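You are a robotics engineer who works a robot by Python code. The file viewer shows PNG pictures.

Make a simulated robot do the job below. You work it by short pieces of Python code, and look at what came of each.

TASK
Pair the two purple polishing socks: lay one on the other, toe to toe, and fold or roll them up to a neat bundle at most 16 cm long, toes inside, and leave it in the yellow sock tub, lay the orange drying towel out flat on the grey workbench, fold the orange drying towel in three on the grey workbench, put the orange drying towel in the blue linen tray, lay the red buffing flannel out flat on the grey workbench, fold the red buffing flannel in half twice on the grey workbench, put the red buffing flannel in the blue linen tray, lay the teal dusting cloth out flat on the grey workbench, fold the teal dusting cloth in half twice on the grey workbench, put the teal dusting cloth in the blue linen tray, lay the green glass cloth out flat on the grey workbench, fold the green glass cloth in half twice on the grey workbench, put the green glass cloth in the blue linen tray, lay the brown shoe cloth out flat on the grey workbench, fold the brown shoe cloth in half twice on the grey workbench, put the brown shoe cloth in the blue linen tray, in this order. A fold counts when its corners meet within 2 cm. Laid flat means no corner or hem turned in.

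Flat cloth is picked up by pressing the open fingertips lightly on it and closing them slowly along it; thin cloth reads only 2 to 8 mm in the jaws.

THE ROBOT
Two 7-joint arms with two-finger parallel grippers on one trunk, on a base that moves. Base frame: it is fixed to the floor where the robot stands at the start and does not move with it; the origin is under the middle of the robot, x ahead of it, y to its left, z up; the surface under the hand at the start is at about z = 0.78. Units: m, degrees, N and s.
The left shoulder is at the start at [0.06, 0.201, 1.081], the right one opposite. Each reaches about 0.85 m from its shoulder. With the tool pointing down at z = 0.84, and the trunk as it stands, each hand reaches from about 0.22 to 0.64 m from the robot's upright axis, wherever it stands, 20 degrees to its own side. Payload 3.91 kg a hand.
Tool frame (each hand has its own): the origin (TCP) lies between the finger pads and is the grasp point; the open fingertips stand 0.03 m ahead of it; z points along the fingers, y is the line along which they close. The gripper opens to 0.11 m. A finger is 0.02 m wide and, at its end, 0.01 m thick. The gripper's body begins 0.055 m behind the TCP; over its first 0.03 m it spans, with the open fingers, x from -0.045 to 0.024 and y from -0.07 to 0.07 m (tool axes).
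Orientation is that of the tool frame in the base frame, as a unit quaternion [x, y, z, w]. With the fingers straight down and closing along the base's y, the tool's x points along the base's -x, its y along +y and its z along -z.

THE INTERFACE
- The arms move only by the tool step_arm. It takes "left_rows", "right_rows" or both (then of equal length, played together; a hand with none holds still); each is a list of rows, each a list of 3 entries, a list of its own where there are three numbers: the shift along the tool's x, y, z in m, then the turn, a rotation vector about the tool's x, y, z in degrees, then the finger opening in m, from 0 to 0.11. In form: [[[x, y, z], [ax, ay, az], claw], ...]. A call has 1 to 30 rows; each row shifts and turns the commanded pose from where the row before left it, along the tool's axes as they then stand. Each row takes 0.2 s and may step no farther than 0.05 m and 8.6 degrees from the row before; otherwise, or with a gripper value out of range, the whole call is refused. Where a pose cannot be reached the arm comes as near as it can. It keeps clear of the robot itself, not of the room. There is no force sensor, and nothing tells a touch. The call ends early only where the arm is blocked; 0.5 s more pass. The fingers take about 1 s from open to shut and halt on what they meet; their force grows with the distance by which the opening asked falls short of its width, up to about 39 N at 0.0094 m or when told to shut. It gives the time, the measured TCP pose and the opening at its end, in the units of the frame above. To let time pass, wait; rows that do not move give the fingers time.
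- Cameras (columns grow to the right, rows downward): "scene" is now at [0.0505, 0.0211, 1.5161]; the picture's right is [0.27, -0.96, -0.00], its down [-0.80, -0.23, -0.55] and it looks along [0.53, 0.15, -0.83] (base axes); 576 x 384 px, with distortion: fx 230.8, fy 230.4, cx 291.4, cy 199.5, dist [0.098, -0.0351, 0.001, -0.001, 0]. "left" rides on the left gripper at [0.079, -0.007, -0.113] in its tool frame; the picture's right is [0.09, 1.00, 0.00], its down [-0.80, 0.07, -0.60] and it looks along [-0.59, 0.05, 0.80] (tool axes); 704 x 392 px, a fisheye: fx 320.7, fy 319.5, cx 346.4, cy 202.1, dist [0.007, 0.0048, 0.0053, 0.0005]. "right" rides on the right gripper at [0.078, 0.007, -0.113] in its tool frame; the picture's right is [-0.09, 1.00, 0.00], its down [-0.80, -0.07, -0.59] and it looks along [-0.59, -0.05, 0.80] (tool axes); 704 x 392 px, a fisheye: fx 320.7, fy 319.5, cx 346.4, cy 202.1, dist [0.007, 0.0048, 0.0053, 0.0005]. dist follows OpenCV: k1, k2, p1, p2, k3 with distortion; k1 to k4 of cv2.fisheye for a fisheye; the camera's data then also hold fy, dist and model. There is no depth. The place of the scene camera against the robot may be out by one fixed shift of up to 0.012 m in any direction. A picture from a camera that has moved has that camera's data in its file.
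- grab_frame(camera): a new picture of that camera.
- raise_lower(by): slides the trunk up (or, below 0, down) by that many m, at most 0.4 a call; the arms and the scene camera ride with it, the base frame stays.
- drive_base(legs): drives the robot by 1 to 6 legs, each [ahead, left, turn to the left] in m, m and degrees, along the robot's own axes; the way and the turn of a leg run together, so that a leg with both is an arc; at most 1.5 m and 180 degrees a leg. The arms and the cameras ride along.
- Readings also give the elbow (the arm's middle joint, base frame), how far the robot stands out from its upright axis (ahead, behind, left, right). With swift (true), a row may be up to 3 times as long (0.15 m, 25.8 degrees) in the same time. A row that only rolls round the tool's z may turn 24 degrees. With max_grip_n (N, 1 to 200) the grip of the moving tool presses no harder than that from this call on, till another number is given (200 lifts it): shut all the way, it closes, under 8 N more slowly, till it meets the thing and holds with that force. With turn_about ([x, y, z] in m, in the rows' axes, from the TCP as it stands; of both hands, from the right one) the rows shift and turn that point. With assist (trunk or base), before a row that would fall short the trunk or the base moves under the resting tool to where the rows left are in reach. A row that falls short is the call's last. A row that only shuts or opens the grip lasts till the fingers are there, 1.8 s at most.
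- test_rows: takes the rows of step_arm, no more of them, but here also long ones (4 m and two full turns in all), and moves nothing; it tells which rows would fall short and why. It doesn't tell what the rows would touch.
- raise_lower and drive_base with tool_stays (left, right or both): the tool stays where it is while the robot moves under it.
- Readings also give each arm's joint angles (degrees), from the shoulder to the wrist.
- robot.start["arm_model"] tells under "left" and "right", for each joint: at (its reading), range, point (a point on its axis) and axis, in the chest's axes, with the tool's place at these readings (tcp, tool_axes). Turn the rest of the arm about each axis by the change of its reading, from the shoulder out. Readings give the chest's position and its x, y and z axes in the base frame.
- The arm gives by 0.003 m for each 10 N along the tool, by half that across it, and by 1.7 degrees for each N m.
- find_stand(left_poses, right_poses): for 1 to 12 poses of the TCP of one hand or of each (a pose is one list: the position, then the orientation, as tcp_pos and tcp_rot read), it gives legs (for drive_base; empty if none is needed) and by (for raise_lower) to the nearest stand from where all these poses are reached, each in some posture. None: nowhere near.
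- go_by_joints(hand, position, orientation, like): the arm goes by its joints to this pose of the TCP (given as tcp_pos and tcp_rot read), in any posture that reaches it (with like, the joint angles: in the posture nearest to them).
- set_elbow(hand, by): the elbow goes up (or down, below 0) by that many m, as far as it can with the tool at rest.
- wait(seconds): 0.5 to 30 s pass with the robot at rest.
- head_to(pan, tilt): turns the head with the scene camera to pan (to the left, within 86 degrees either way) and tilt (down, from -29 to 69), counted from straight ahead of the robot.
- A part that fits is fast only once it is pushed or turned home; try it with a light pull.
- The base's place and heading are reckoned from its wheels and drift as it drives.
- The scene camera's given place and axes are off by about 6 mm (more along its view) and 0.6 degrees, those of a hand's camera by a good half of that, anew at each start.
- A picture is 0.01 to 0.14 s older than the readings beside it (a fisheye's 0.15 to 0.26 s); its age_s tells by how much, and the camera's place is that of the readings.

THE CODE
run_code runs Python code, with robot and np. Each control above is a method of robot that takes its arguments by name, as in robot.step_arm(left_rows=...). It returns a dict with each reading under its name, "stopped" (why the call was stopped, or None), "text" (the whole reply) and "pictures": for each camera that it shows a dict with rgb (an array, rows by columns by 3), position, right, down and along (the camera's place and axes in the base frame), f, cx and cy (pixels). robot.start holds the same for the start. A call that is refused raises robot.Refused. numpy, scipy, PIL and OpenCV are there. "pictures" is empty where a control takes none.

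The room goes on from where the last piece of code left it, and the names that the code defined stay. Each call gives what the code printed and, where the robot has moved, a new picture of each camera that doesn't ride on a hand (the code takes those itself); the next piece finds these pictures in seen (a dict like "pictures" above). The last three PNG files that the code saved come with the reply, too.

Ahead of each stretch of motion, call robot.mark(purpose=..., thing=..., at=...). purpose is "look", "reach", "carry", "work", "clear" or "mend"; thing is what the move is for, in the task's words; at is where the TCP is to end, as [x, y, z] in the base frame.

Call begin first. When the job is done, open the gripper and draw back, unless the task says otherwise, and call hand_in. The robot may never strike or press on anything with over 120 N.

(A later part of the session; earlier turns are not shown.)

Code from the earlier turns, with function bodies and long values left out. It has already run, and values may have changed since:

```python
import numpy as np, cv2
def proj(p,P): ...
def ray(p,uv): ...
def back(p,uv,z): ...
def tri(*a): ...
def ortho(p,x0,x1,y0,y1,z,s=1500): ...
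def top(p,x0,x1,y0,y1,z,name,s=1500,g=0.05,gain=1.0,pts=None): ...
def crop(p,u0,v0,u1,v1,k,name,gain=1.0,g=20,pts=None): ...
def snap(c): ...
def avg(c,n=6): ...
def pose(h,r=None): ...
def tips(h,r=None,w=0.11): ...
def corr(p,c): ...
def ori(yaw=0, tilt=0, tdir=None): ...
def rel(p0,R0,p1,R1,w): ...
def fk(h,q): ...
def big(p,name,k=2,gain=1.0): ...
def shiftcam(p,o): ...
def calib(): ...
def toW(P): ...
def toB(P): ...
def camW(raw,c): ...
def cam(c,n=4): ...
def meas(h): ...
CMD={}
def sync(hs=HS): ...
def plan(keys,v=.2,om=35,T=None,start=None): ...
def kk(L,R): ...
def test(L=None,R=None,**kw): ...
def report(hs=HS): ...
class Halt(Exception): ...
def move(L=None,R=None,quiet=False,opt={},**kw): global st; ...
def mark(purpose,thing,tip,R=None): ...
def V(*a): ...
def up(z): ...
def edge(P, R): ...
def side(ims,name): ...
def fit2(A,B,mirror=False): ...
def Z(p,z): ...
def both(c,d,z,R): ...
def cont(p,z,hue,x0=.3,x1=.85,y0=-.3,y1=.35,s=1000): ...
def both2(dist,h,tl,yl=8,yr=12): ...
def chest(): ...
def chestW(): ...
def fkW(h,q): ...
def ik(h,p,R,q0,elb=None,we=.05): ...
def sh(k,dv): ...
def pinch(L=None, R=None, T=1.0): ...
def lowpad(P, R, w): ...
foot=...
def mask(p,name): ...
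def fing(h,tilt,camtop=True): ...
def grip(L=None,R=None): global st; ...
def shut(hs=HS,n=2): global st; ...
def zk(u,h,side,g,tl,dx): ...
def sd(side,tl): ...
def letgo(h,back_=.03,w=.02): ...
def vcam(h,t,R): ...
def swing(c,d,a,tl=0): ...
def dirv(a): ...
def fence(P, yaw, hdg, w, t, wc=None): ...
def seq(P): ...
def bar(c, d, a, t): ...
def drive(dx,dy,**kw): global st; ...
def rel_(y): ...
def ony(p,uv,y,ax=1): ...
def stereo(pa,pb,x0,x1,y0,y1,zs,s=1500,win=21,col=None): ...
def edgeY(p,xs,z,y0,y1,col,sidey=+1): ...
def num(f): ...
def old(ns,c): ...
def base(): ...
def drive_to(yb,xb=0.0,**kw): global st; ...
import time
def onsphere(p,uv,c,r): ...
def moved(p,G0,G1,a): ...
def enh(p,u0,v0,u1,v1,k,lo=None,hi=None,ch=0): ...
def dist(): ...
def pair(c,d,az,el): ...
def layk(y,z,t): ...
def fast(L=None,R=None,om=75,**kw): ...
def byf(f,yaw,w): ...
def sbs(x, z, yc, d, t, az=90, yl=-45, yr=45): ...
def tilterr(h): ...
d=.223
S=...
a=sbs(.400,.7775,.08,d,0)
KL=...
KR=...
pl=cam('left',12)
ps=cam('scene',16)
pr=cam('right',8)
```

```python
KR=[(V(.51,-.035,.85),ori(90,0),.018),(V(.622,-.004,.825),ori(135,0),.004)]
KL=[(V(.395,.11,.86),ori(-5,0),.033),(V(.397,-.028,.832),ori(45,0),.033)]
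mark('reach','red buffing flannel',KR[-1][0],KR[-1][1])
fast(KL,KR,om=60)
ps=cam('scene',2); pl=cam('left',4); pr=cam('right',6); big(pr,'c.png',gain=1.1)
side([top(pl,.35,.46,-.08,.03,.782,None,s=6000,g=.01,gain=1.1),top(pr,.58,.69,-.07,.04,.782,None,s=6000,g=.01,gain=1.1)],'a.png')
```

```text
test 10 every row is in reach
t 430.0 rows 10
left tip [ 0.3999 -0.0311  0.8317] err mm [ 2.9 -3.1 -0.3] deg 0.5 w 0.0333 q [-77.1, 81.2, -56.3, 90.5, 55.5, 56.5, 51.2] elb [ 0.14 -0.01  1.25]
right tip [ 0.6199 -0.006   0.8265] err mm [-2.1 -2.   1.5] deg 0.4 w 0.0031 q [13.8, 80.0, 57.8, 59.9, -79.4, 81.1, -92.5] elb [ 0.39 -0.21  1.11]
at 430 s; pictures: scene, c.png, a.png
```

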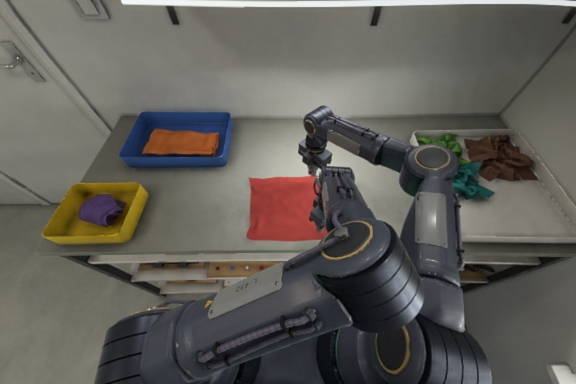

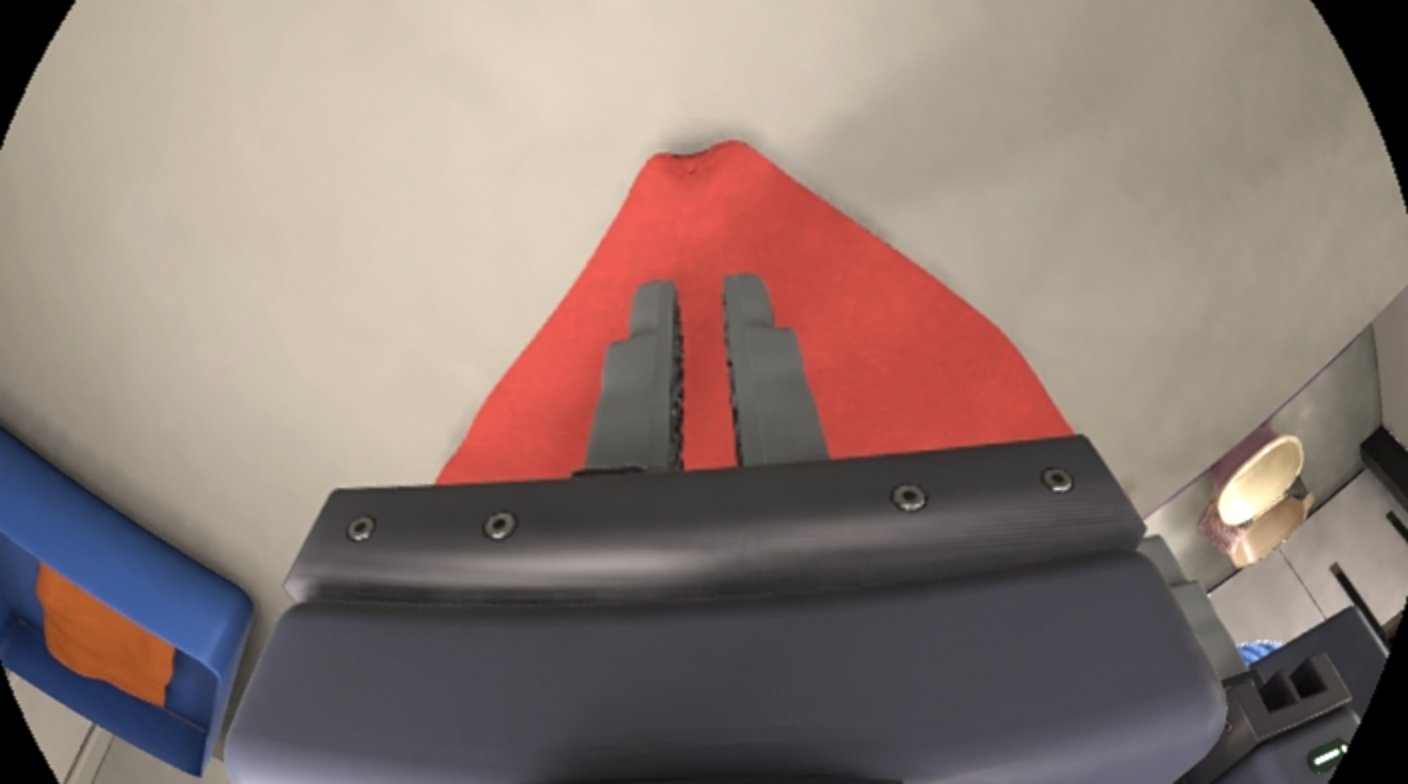

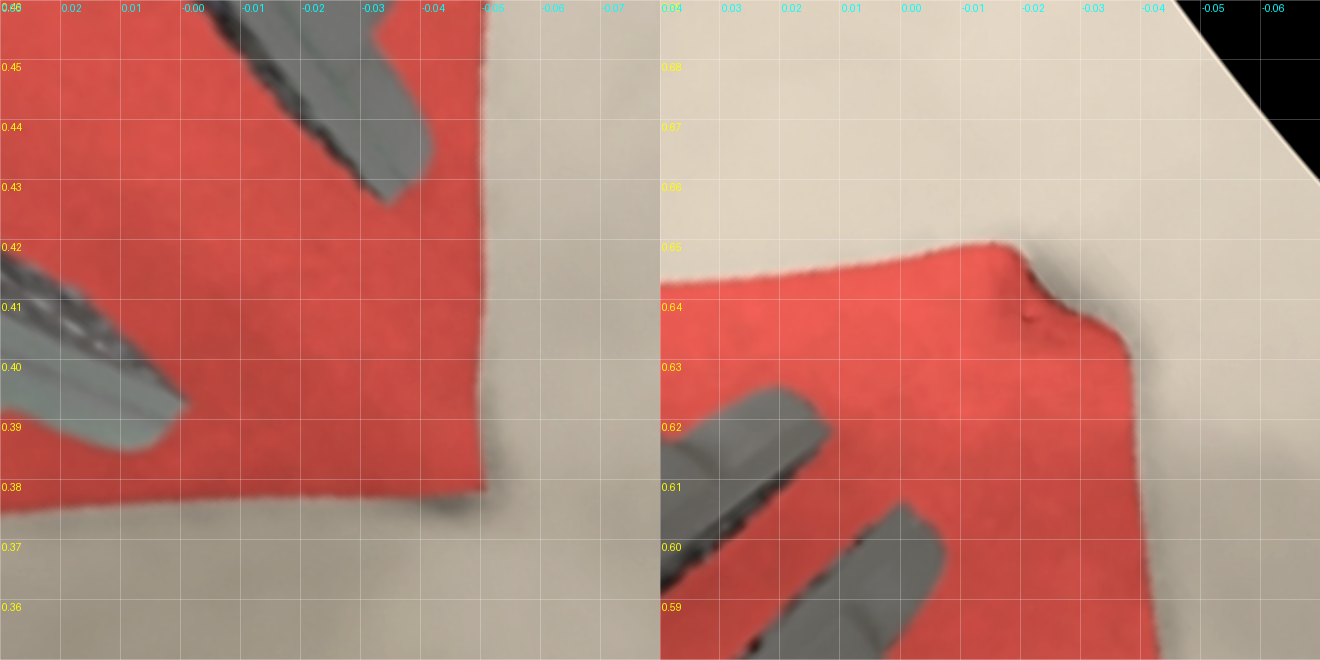

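```python
R=ori(135,0)
KR=[(V(.625,-.007,.7845),R,.002),(V(.645,-.027,.7835),R,.002),(V(.650,-.032,.777),R,.002),(V(.650,-.032,.777),R,.002),(V(.647,-.029,.80),R,.012),(V(.634,-.017,.822),R,.033)]
mark('work','red buffing flannel',KR[2][0],R)
move(None,KR,v=[.08,.05,.03,.1,.08,.08],T=[0,0,0,.5,0,0])
ps=cam('scene',3); pr=cam('right',6); crop(pr,280,40,420,140,7,'c.png',gain=1.1,g=0)
top(pr,.58,.69,-.07,.04,.782,'a.png',s=6000,g=.01,gain=1.1); top(ps,.35,.70,-.10,.28,.781,'b.png',s=2200,g=.02)
```

```text
t 433.3 rows 14
right tip [ 0.6339 -0.0192  0.8245] err mm [-0.1 -2.2  2.5] deg 0.5 w 0.0333 q [13.7, 80.1, 56.8, 56.3, -78.3, 80.9, -96.1] elb [ 0.39 -0.21  1.11]
at 433 s; pictures: scene, c.png, a.png, b.png
```

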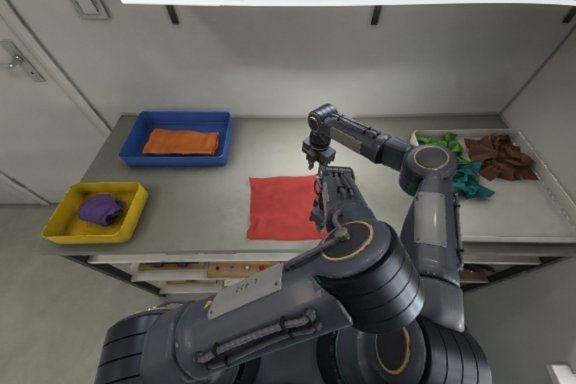

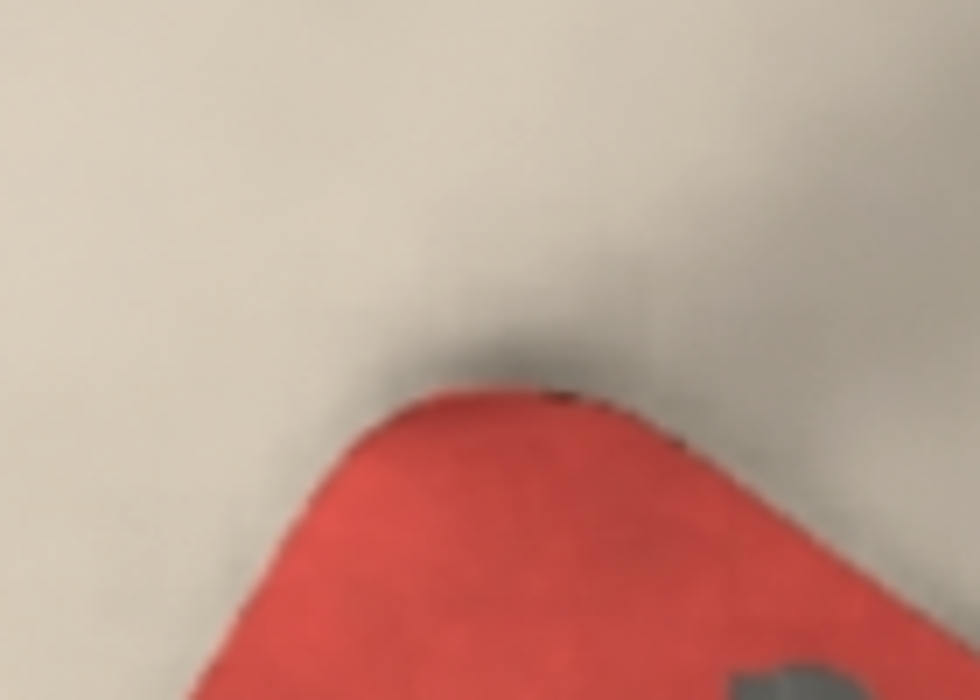

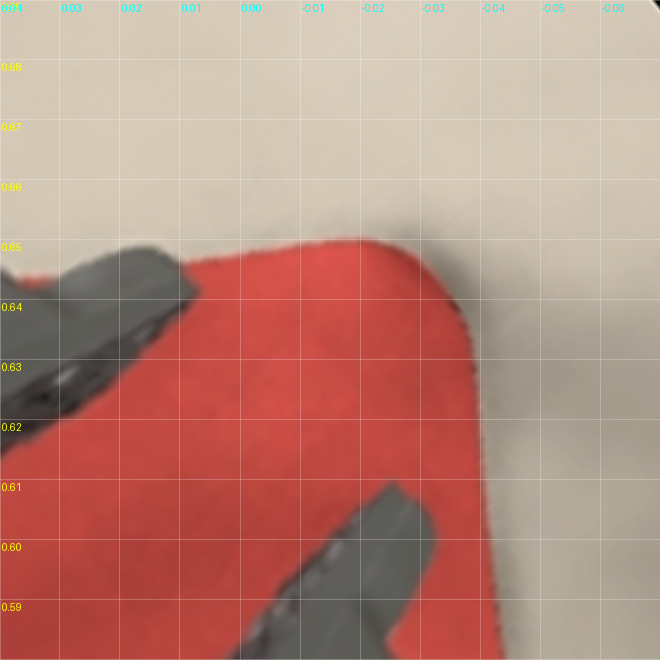

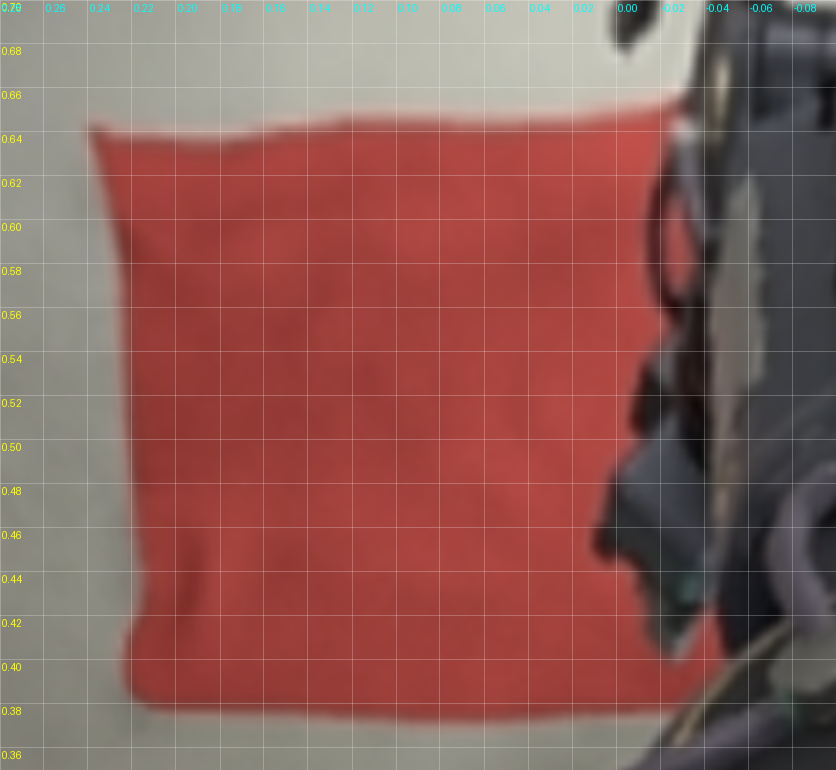

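```python
st=robot.wait(seconds=1.5)
RL=ori(45,0); RR=ori(136,0); gL=V(.394,-.030,.7762); gR=V(.635,-.017,.777); w=.033
mark('reach','red buffing flannel',gR,RR)
move([(Z(gL,.80),RL,w),(gL,RL,w)],[(Z(gR,.80),RR,w),(gR,RR,w)],v=[.1,.06])
u=Z(gR-gL,0); u/=np.linalg.norm(u)
move([(gL+u*.012,RL,0)],[(gR-u*.012,RR,0)],T=[1.2])
pl=cam('left',2); pr=cam('right',2); side([crop(p,250,60,460,240,3,None,g=0) for p in(pl,pr)],'a.png'); print(dist())
```

```text
t 436.2 rows 5
left tip [ 0.3984 -0.0308  0.7817] err mm [ 4.4 -0.8  5.5] deg 0.5 w 0.0332 q [-74.6, 86.1, -52.2, 89.8, 59.3, 50.7, 49.2] elb [ 0.16 -0.02  1.21]
right tip [ 0.6321 -0.0193  0.7812] err mm [-2.9 -2.3  4.2] deg 0.3 w 0.0334 q [14.5, 85.0, 56.4, 54.2, -81.5, 78.3, -97.7] elb [ 0.39 -0.21  1.08]
t 438.4 rows 8
left tip [ 0.4076 -0.0311  0.7799] err mm [ 1.6 -1.8  3.7] deg 0.5 w 0.0019 q [-72.9, 86.4, -52.5, 87.9, 58.7, 51.5, 49.2] elb [ 0.16 -0.01  1.21]
right tip [ 0.6238 -0.018   0.7824] err mm [ 0.8 -0.4  5.4] deg 0.8 w 0.0001 q [16.0, 83.6, 55.9, 59.1, -81.9, 76.9, -94.8] elb [ 0.39 -0.22  1.08]
0.21661015436293213
at 438 s; pictures: scene, a.png
```

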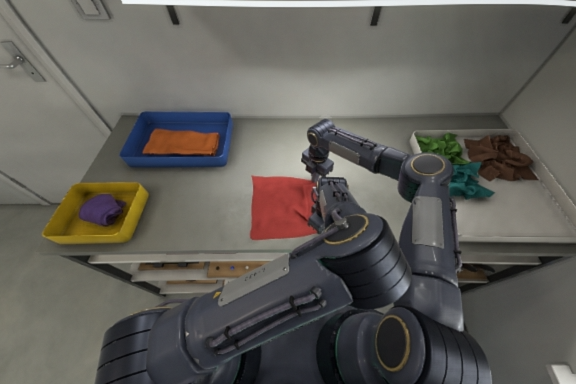

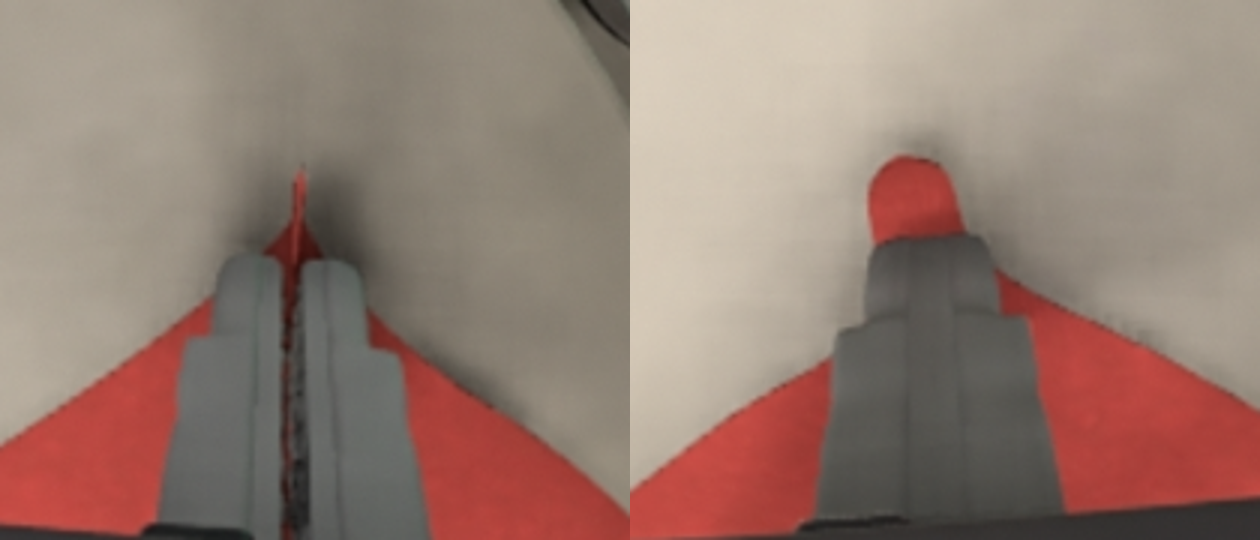

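```python
report()
print(CMD)
ps=cam('scene'); pr=cam('right'); pl=cam('left')
big(ps,'s.png',2); big(pr,'r.png',2); big(pl,'l.png',2)
import os
print(os.listdir('.')[:50])
```

```text
left tip [ 0.4076 -0.0311  0.7799] err mm [ 1.6 -1.8  3.7] deg 0.5 w 0.0019 q [-72.9, 86.4, -52.5, 87.9, 58.7, 51.5, 49.2] elb [ 0.16 -0.01  1.21]
right tip [ 0.6238 -0.018   0.7824] err mm [ 0.8 -0.4  5.4] deg 0.8 w 0.0001 q [16.0, 83.6, 55.9, 59.1, -81.9, 76.9, -94.8] elb [ 0.39 -0.22  1.08]
{'left': (array([ 0.406 , -0.0294,  0.7762]), Rotation.from_matrix(array([[-0.7071, -0.7071,  0.    ],
                            [-0.7071,  0.7071,  0.    ],
                            [-0.    ,  0.    , -1.    ]])), 0.0), 'right': (array([ 0.623 , -0.0176,  0.777 ]), Rotation.from_matrix(array([[ 0.7193, -0.6947,  0.    ],
                            [-0.6947, -0.7193,  0.    ],
                            [-0.    ,  0.    , -1.    ]])), 0.0)}
['now.json', '.link', 'r.png', 'lib3.py', '.new', 'a.png', '.mark', 'c.png', 's.png', 'scene.png', '.shown', 'l.png', 'lib2.py', 'printed.txt', 'left.png', 'pics', 'lib1.py', 'b.png', 'right.png']
at 438 s; pictures: s.png, r.png, l.png
```

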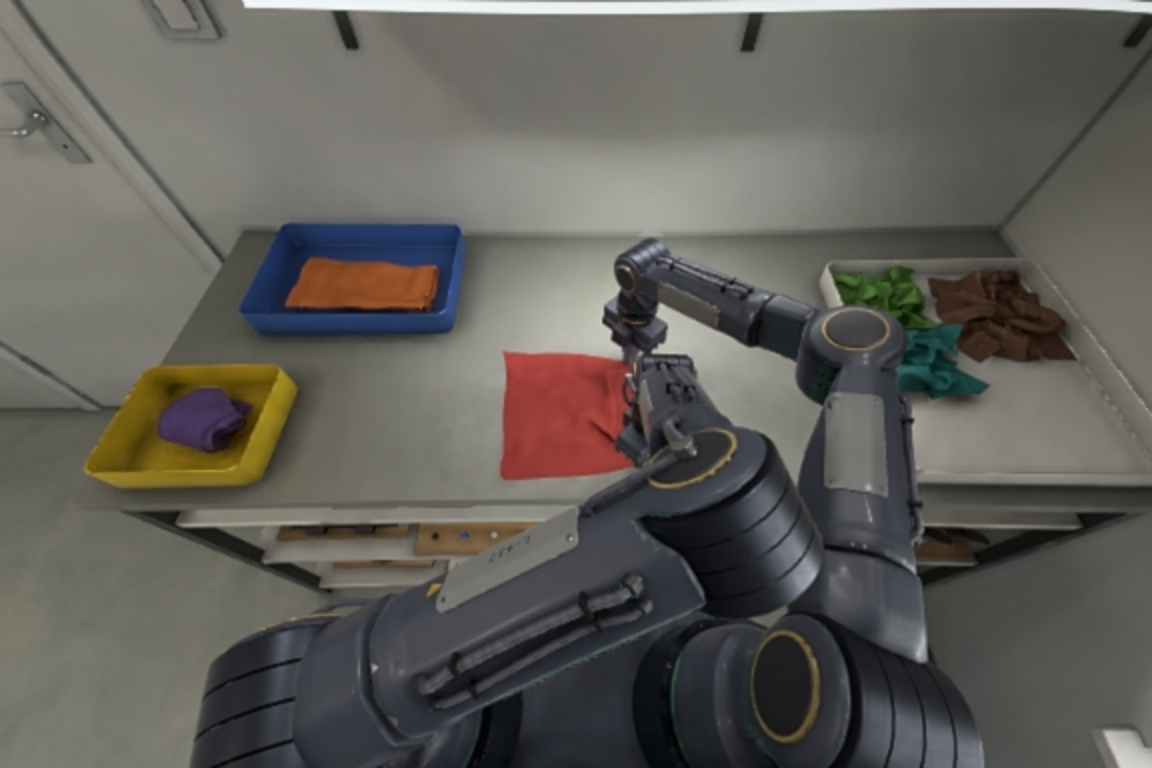

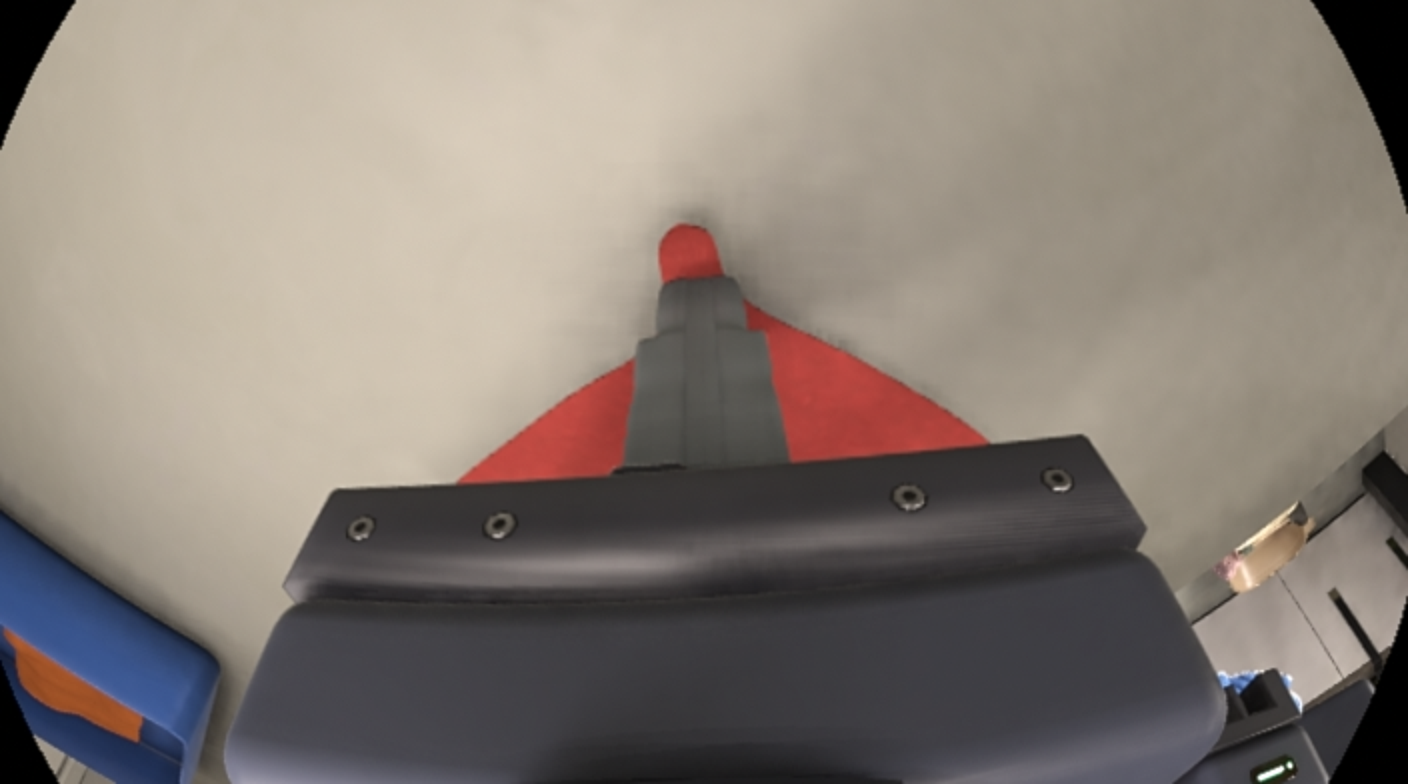

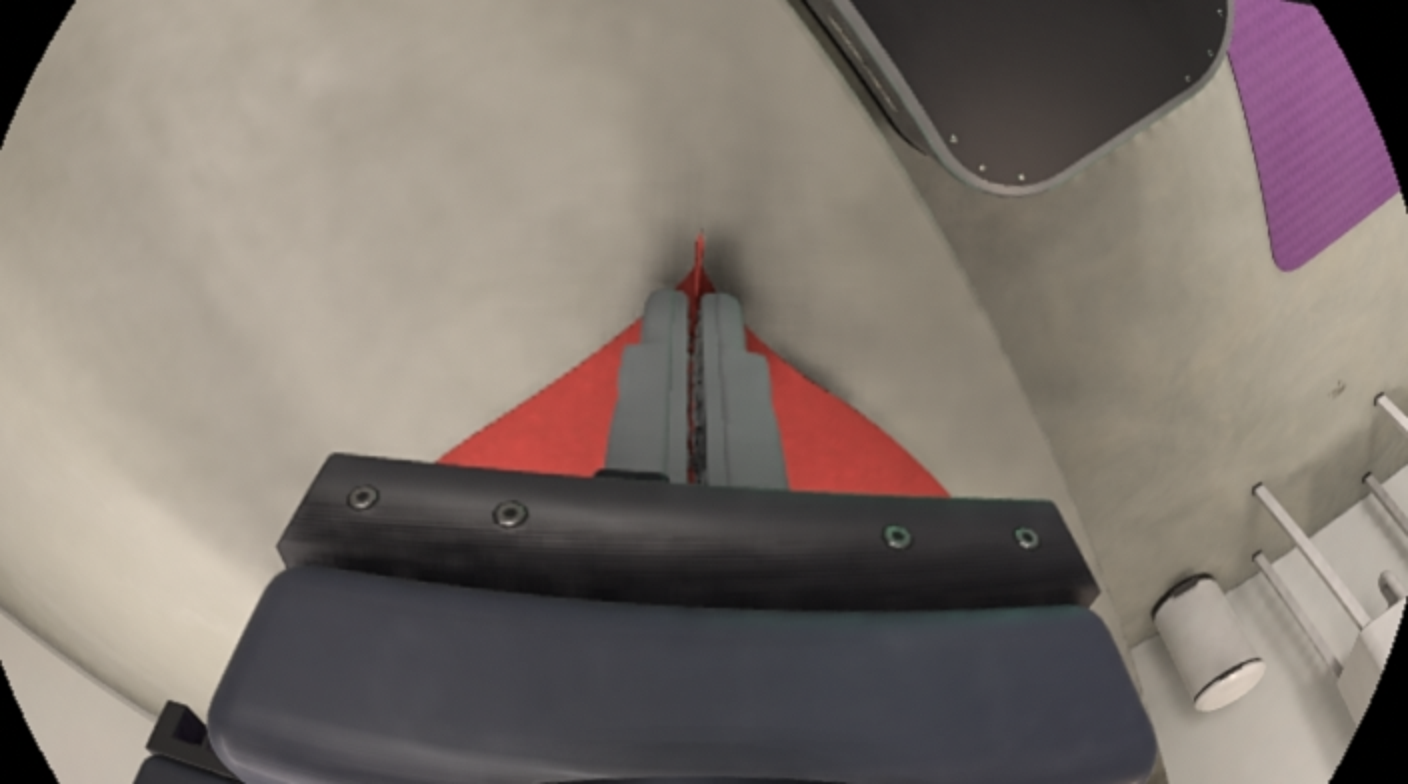

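```python
pR,RR,_=CMD['right']; pL,RL,_=CMD['left']
mark('mend','red buffing flannel',pR+up(.028),RR)
move([(pL+V(.004,0,.008),RL,0),(pL+V(.012,0,.008),RL,0)],[(pR+up(.016),RR,.006),(pR+up(.028),RR,.034)],v=.08)
time.sleep(.4)
pr=cam('right'); 
g=CMD['right'][0]
a=top(pr,.57,.70,-.08,.05,.781,None,s=5000,g=.01,pts=foot(V(g[0],g[1],.781),RR,.033))
b=crop(pr,250,60,460,260,3.5,None,g=20)
side([a,b],'a.png')
```

```text
t 439.7 rows 4
left tip [ 0.4215 -0.0294  0.7842] err mm [ 3.5 -0.1  0. ] deg 0.6 w 0.0019 q [-71.5, 86.4, -53.2, 85.9, 57.5, 52.7, 49.7] elb [ 0.17 -0.01  1.21]
right tip [ 0.62   -0.0195  0.8056] err mm [-3.  -1.9  0.6] deg 0.5 w 0.0337 q [15.6, 80.9, 56.5, 60.1, -79.7, 79.1, -94.7] elb [ 0.39 -0.22  1.1 ]
at 440 s; pictures: scene, a.png
```

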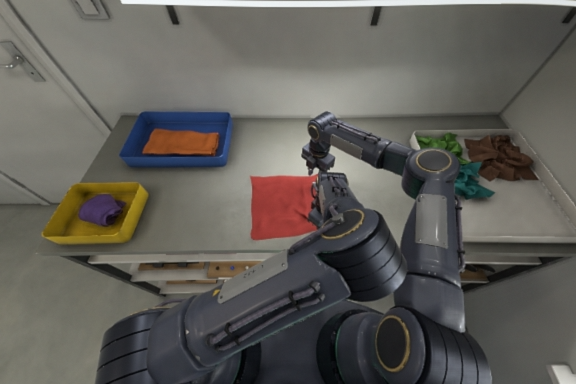

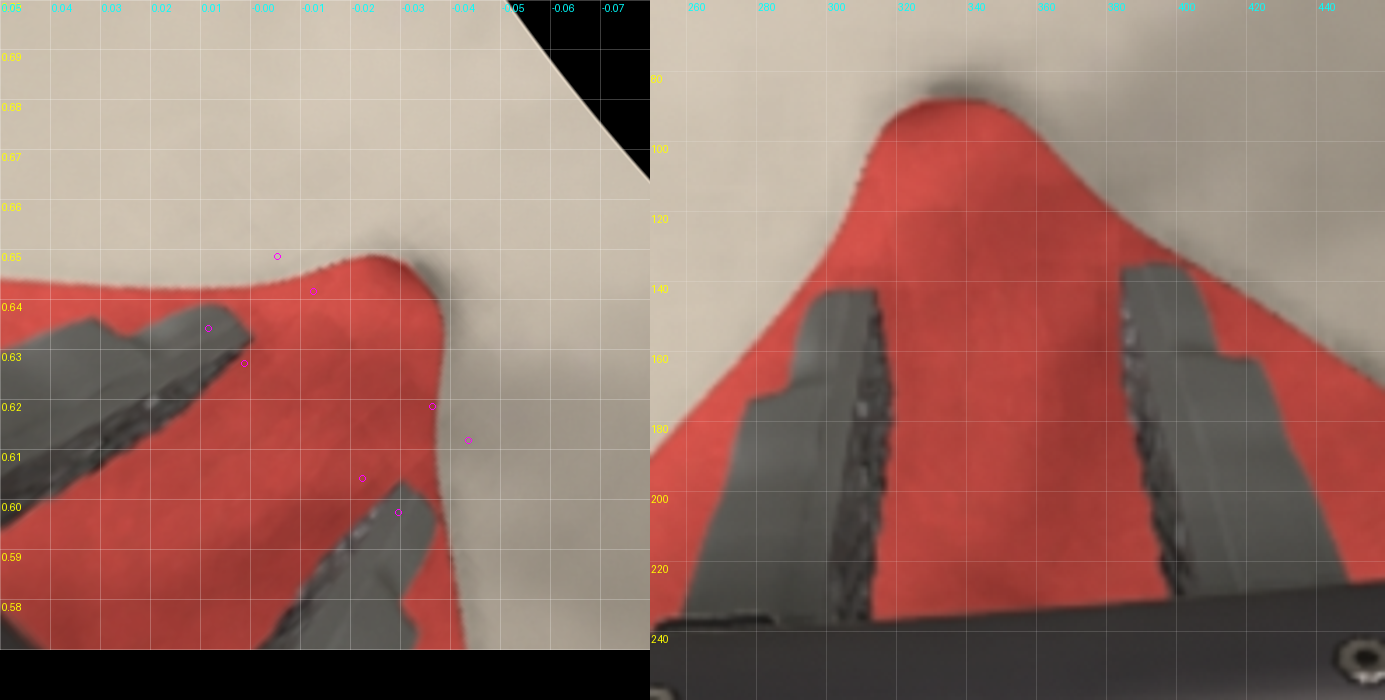

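```python
pr=cam('right',8); ps=cam('scene',8)
a=enh(pr,280,60,420,180,6); b=crop(ps,295,155,345,195,14,None,g=10,gain=1.3)
side([a,b],'a.png')
```

```text
at 440 s; pictures: a.png
```

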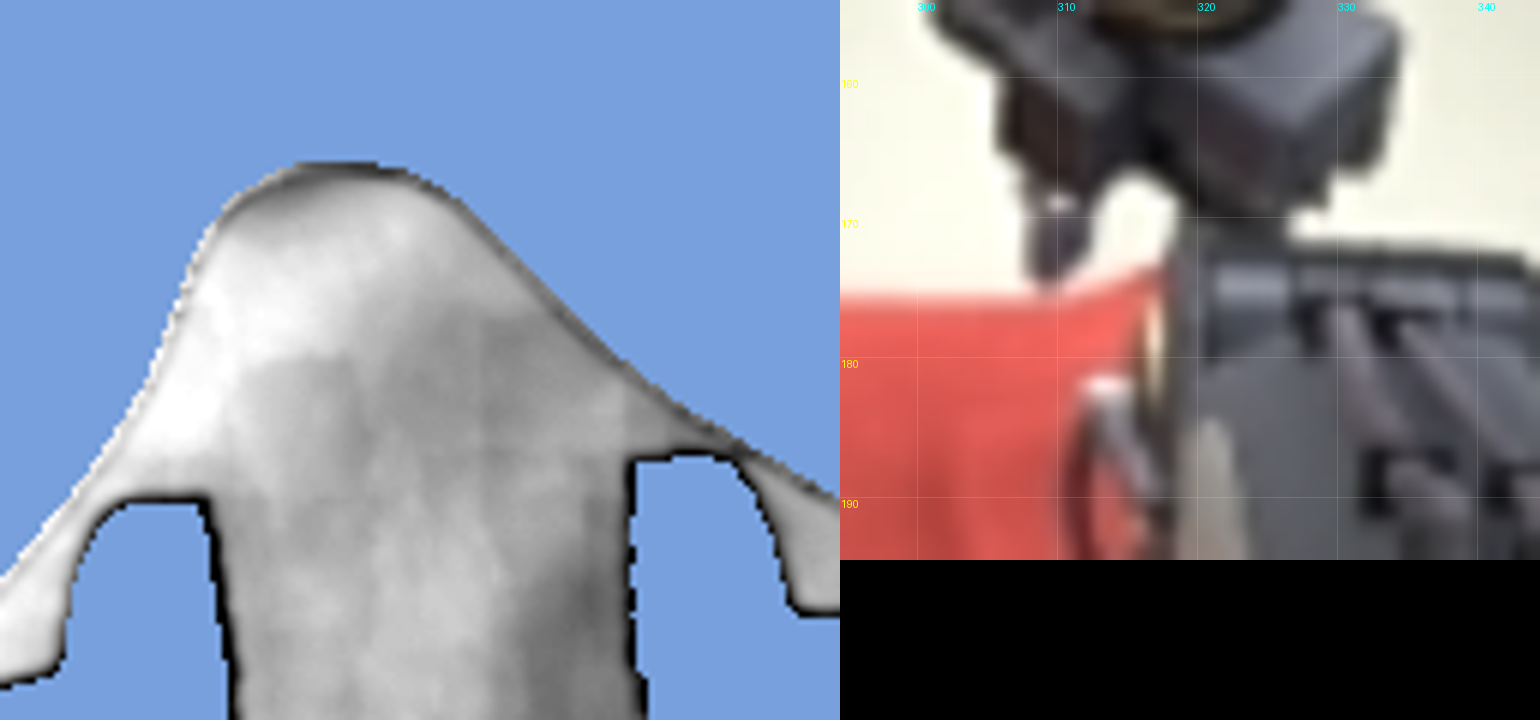

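```python
g=V(.6205,-.0145,.7755); RR=ori(136,0)
mark('mend','red buffing flannel',g,RR)
move(None,[(g+up(.014),RR,.034),(g,RR,.034)],v=.06)
time.sleep(.3); p1=cam('right',2)
move(None,[(g,RR,0)],T=[1.5])
time.sleep(.5); p2=cam('right',2); st=robot.wait(seconds=.5); report()
side([crop(p1,260,70,450,260,3.5,None,g=0),crop(p2,260,70,450,260,3.5,None,g=0)],'a.png')
```

```text
t 440.8 rows 4
right tip [ 0.6191 -0.0151  0.7809] err mm [-1.4 -0.6  5.4] deg 0.5 w 0.0338 q [15.5, 83.2, 54.8, 59.3, -80.4, 76.7, -94.6] elb [ 0.39 -0.22  1.09]
t 445.2 rows 9
right tip [ 0.6201 -0.0164  0.7805] err mm [-0.4 -1.9  5. ] deg 0.6 w 0.0 q [15.6, 82.9, 54.5, 59.6, -80.5, 76.3, -94.3] elb [ 0.39 -0.22  1.09]
left tip [ 0.4209 -0.0305  0.7839] err mm [ 2.9 -1.2 -0.3] deg 0.4 w 0.0019 q [-71.5, 86.4, -53.2, 85.8, 57.5, 52.7, 49.8] elb [ 0.17 -0.01  1.21]
right tip [ 0.6201 -0.0164  0.7805] err mm [-0.4 -1.9  5. ] deg 0.6 w 0.0 q [15.6, 82.9, 54.5, 59.6, -80.5, 76.3, -94.3] elb [ 0.39 -0.22  1.09]
at 446 s; pictures: scene, a.png
```

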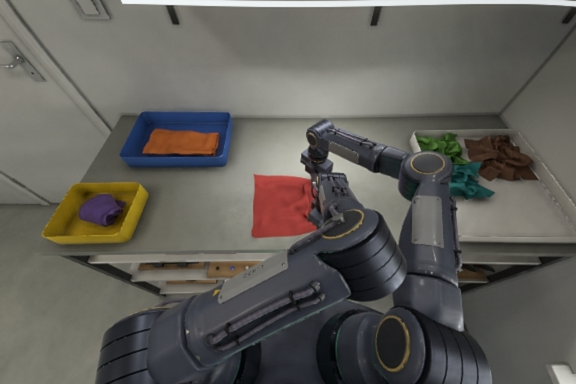

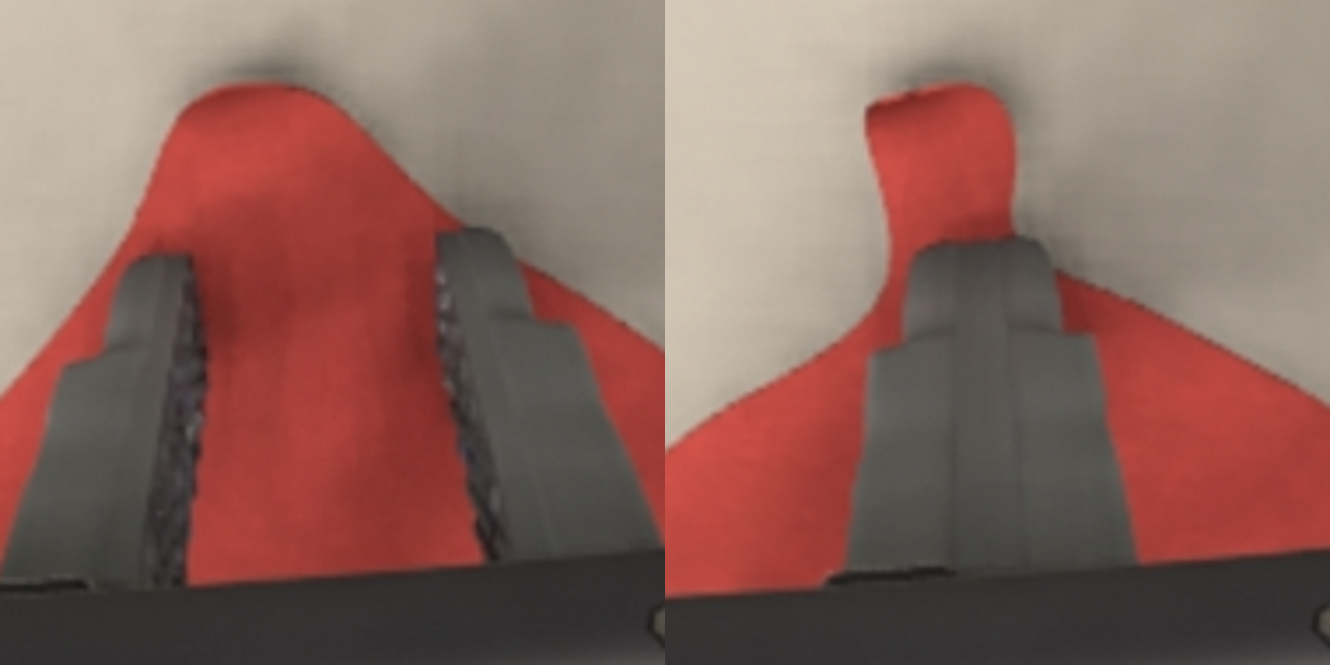

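```python
g=V(.615,-.010,.7755); RR=ori(136,0)
mark('mend','red buffing flannel',g+up(.022),RR)
p0=CMD['right'][0]
move(None,[(p0+up(.014),RR,.006),(g+up(.022),RR,.047)],v=.08)
time.sleep(.5)
pr=cam('right'); 
a=top(pr,.57,.70,-.08,.05,.781,None,s=5000,g=.01,pts=foot(V(g[0],g[1],.781),RR,.046))
b=crop(pr,250,60,460,260,3.5,None,g=20)
side([a,b],'a.png')
```

```text
t 447.1 rows 4
right tip [ 0.6135 -0.0112  0.7976] err mm [-1.5 -1.2  0.1] deg 0.6 w 0.0473 q [15.8, 81.7, 56.5, 61.9, -80.8, 78.2, -92.6] elb [ 0.39 -0.22  1.1 ]
at 447 s; pictures: scene, a.png
```

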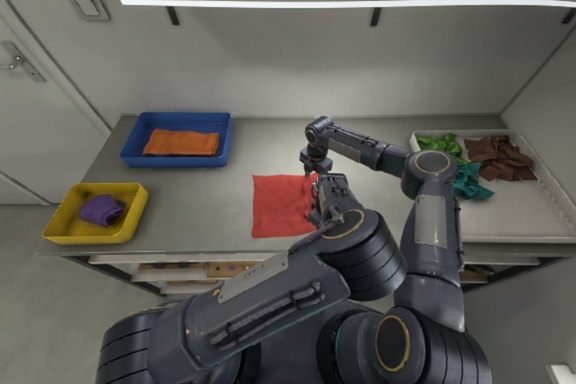

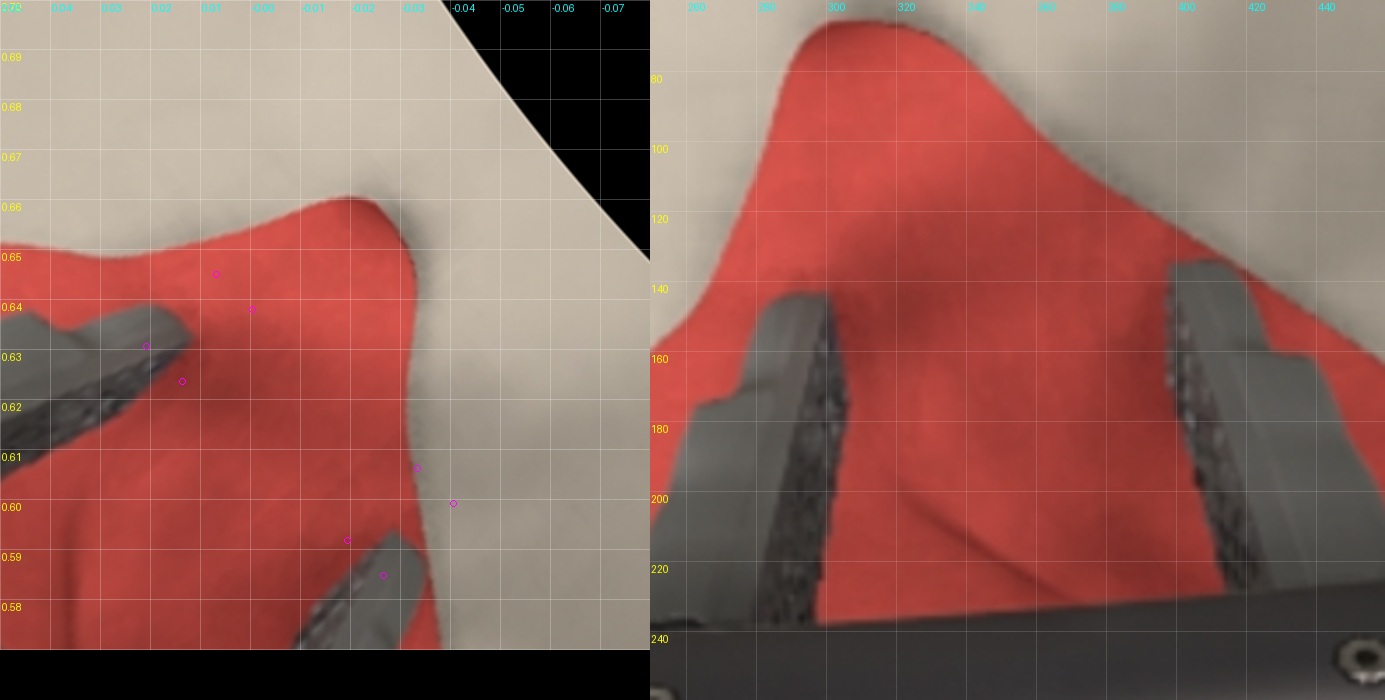

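```python
g=V(.6205,-.002,.7762); RR=ori(136,0)
mark('mend','red buffing flannel',g,RR)
move(None,[(g+up(.012),RR,.047),(g,RR,.047)],v=.06)
p1=cam('right',1)
move(None,[(g,RR,0)],T=[1.6])
time.sleep(.5); p2=cam('right',2)
side([crop(p1,260,50,450,260,3.5,None,g=0),crop(p2,260,50,450,260,3.5,None,g=0)],'a.png')
```

```text
t 448.8 rows 4
right tip [ 0.6194 -0.0014  0.7808] err mm [-1.1  0.6  4.6] deg 0.5 w 0.0439 q [13.9, 84.2, 55.0, 58.5, -81.4, 76.9, -93.1] elb [ 0.39 -0.21  1.09]
t 451.3 rows 10
right tip [ 0.6184 -0.0028  0.7813] err mm [-2.1 -0.8  5.1] deg 0.1 w 0.0017 q [14.0, 84.1, 54.9, 58.6, -81.0, 76.9, -93.4] elb [ 0.39 -0.21  1.09]
at 451 s; pictures: scene, a.png
```

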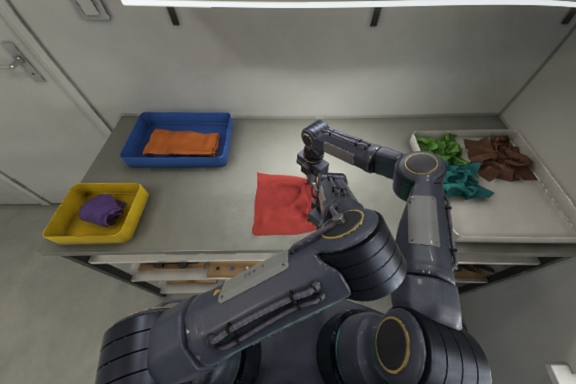

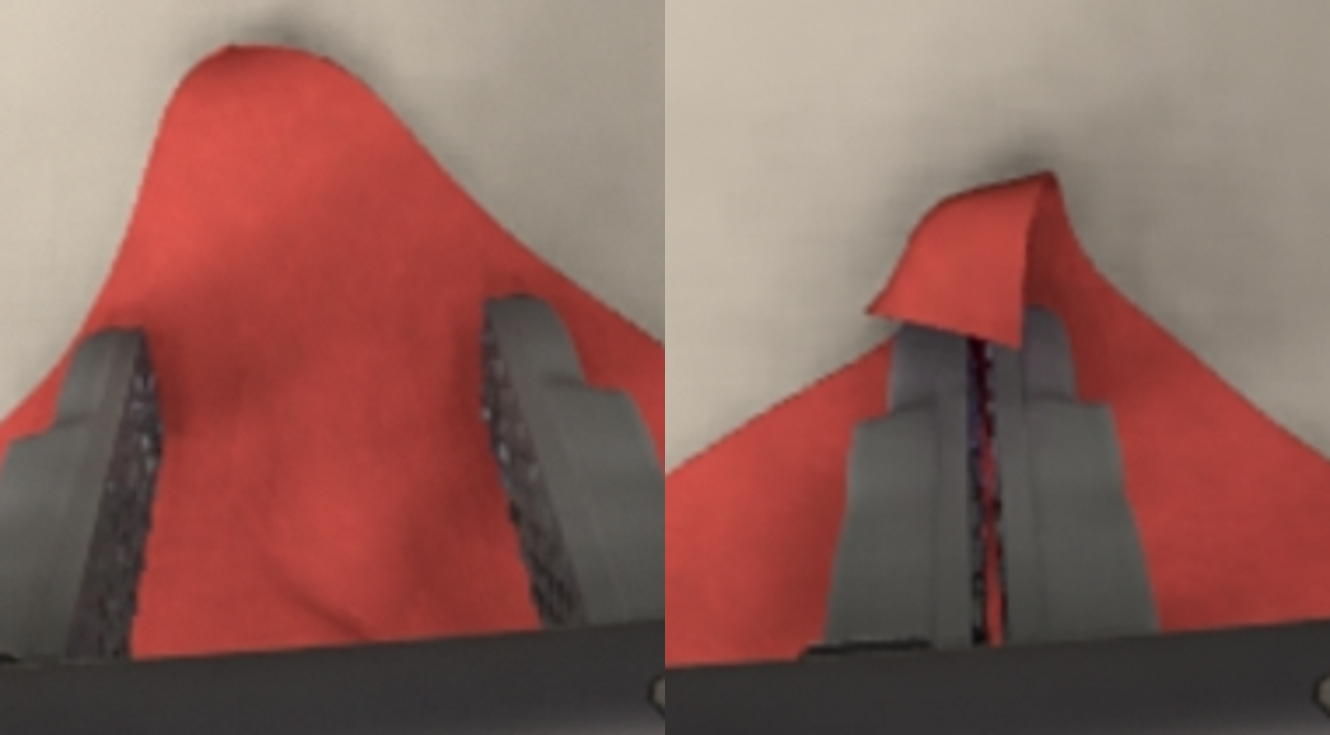

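```python
RL=ori(45,0); RR=ori(136,0)
def ul(y,z,d=.211,xl=.408,dy=.012,dz=0): return (V(xl,y,z),RL,0),(V(xl+d,y+dy,z+dz),RR,0)
K=[ul(-.022,.82,.206,.412,.02),ul(-.005,.93,.209,.409,.008,-.006),ul(0,1.045,.211,.408,.002,-.011)]
KL=[k[0] for k in K]; KR=[k[1] for k in K]
if test(KL,KR,v=.2):
    mark('work','red buffing flannel',KL[-1][0],RL)
    move(KL,KR,v=.18)
    time.sleep(.5)
    print(dist(),tilterr('left'),tilterr('right'))
    ps=cam('scene'); pl=cam('left',2); pr=cam('right',2)
    crop(ps,200,100,420,280,5,'s.png',g=0); side([crop(pl,100,0,620,392,1.4,None,g=0),crop(pr,100,0,620,392,1.4,None,g=0)],'a.png')
```

```text
test 8 every row is in reach
t 453.6 rows 9
left tip [ 0.4154 -0.0025  1.0453] err mm [ 7.4 -2.5  0.3] deg 0.6 w 0.0019 q [-82.0, 62.4, -72.0, 82.5, 39.5, 80.5, 56.1] elb [0.1  0.06 1.33]
right tip [0.6164 0.0009 1.0354] err mm [-2.6 -1.1  1.4] deg 0.5 w 0.0017 q [3.3, 65.0, 63.9, 48.3, -70.0, 101.7, -98.5] elb [ 0.37 -0.18  1.21]
0.2012940131304402 [ 0.41 -0.31 -0.29] [-0.25 -0.4  -0.05]
at 455 s; pictures: scene, s.png, a.png
```

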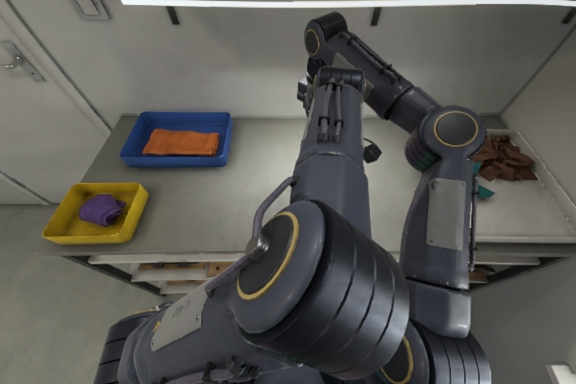

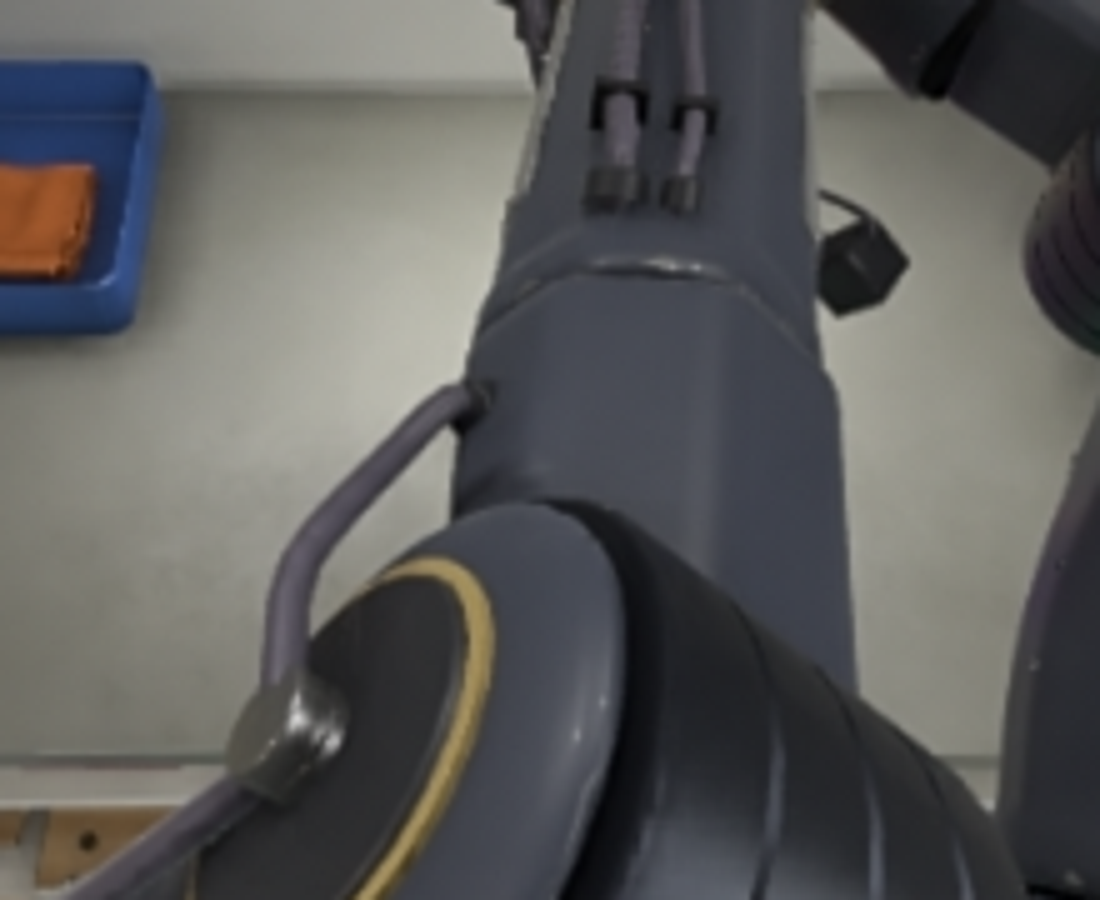

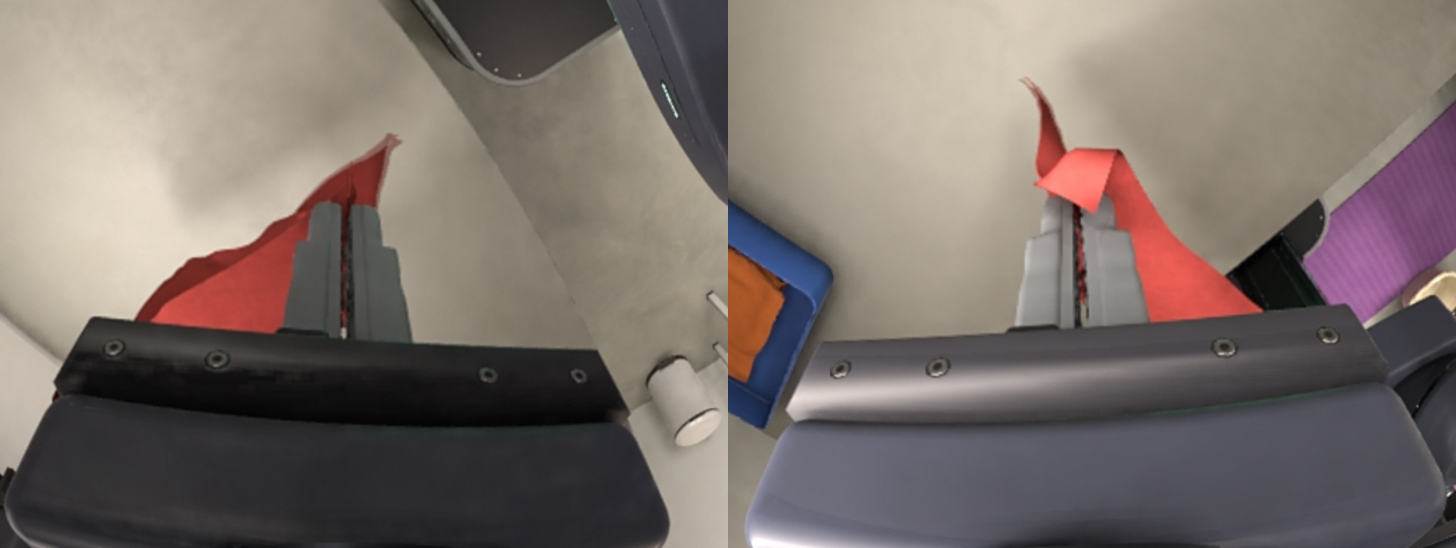

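```python
pl=cam('left',3); pr=cam('right',3)
a=top(pl,.33,.70,-.10,.12,.795,None,s=2200,g=.02); b=top(pr,.33,.70,-.10,.12,.795,None,s=2200,g=.02); side([a,b],'a.png')
```

```text
at 456 s; pictures: a.png
```

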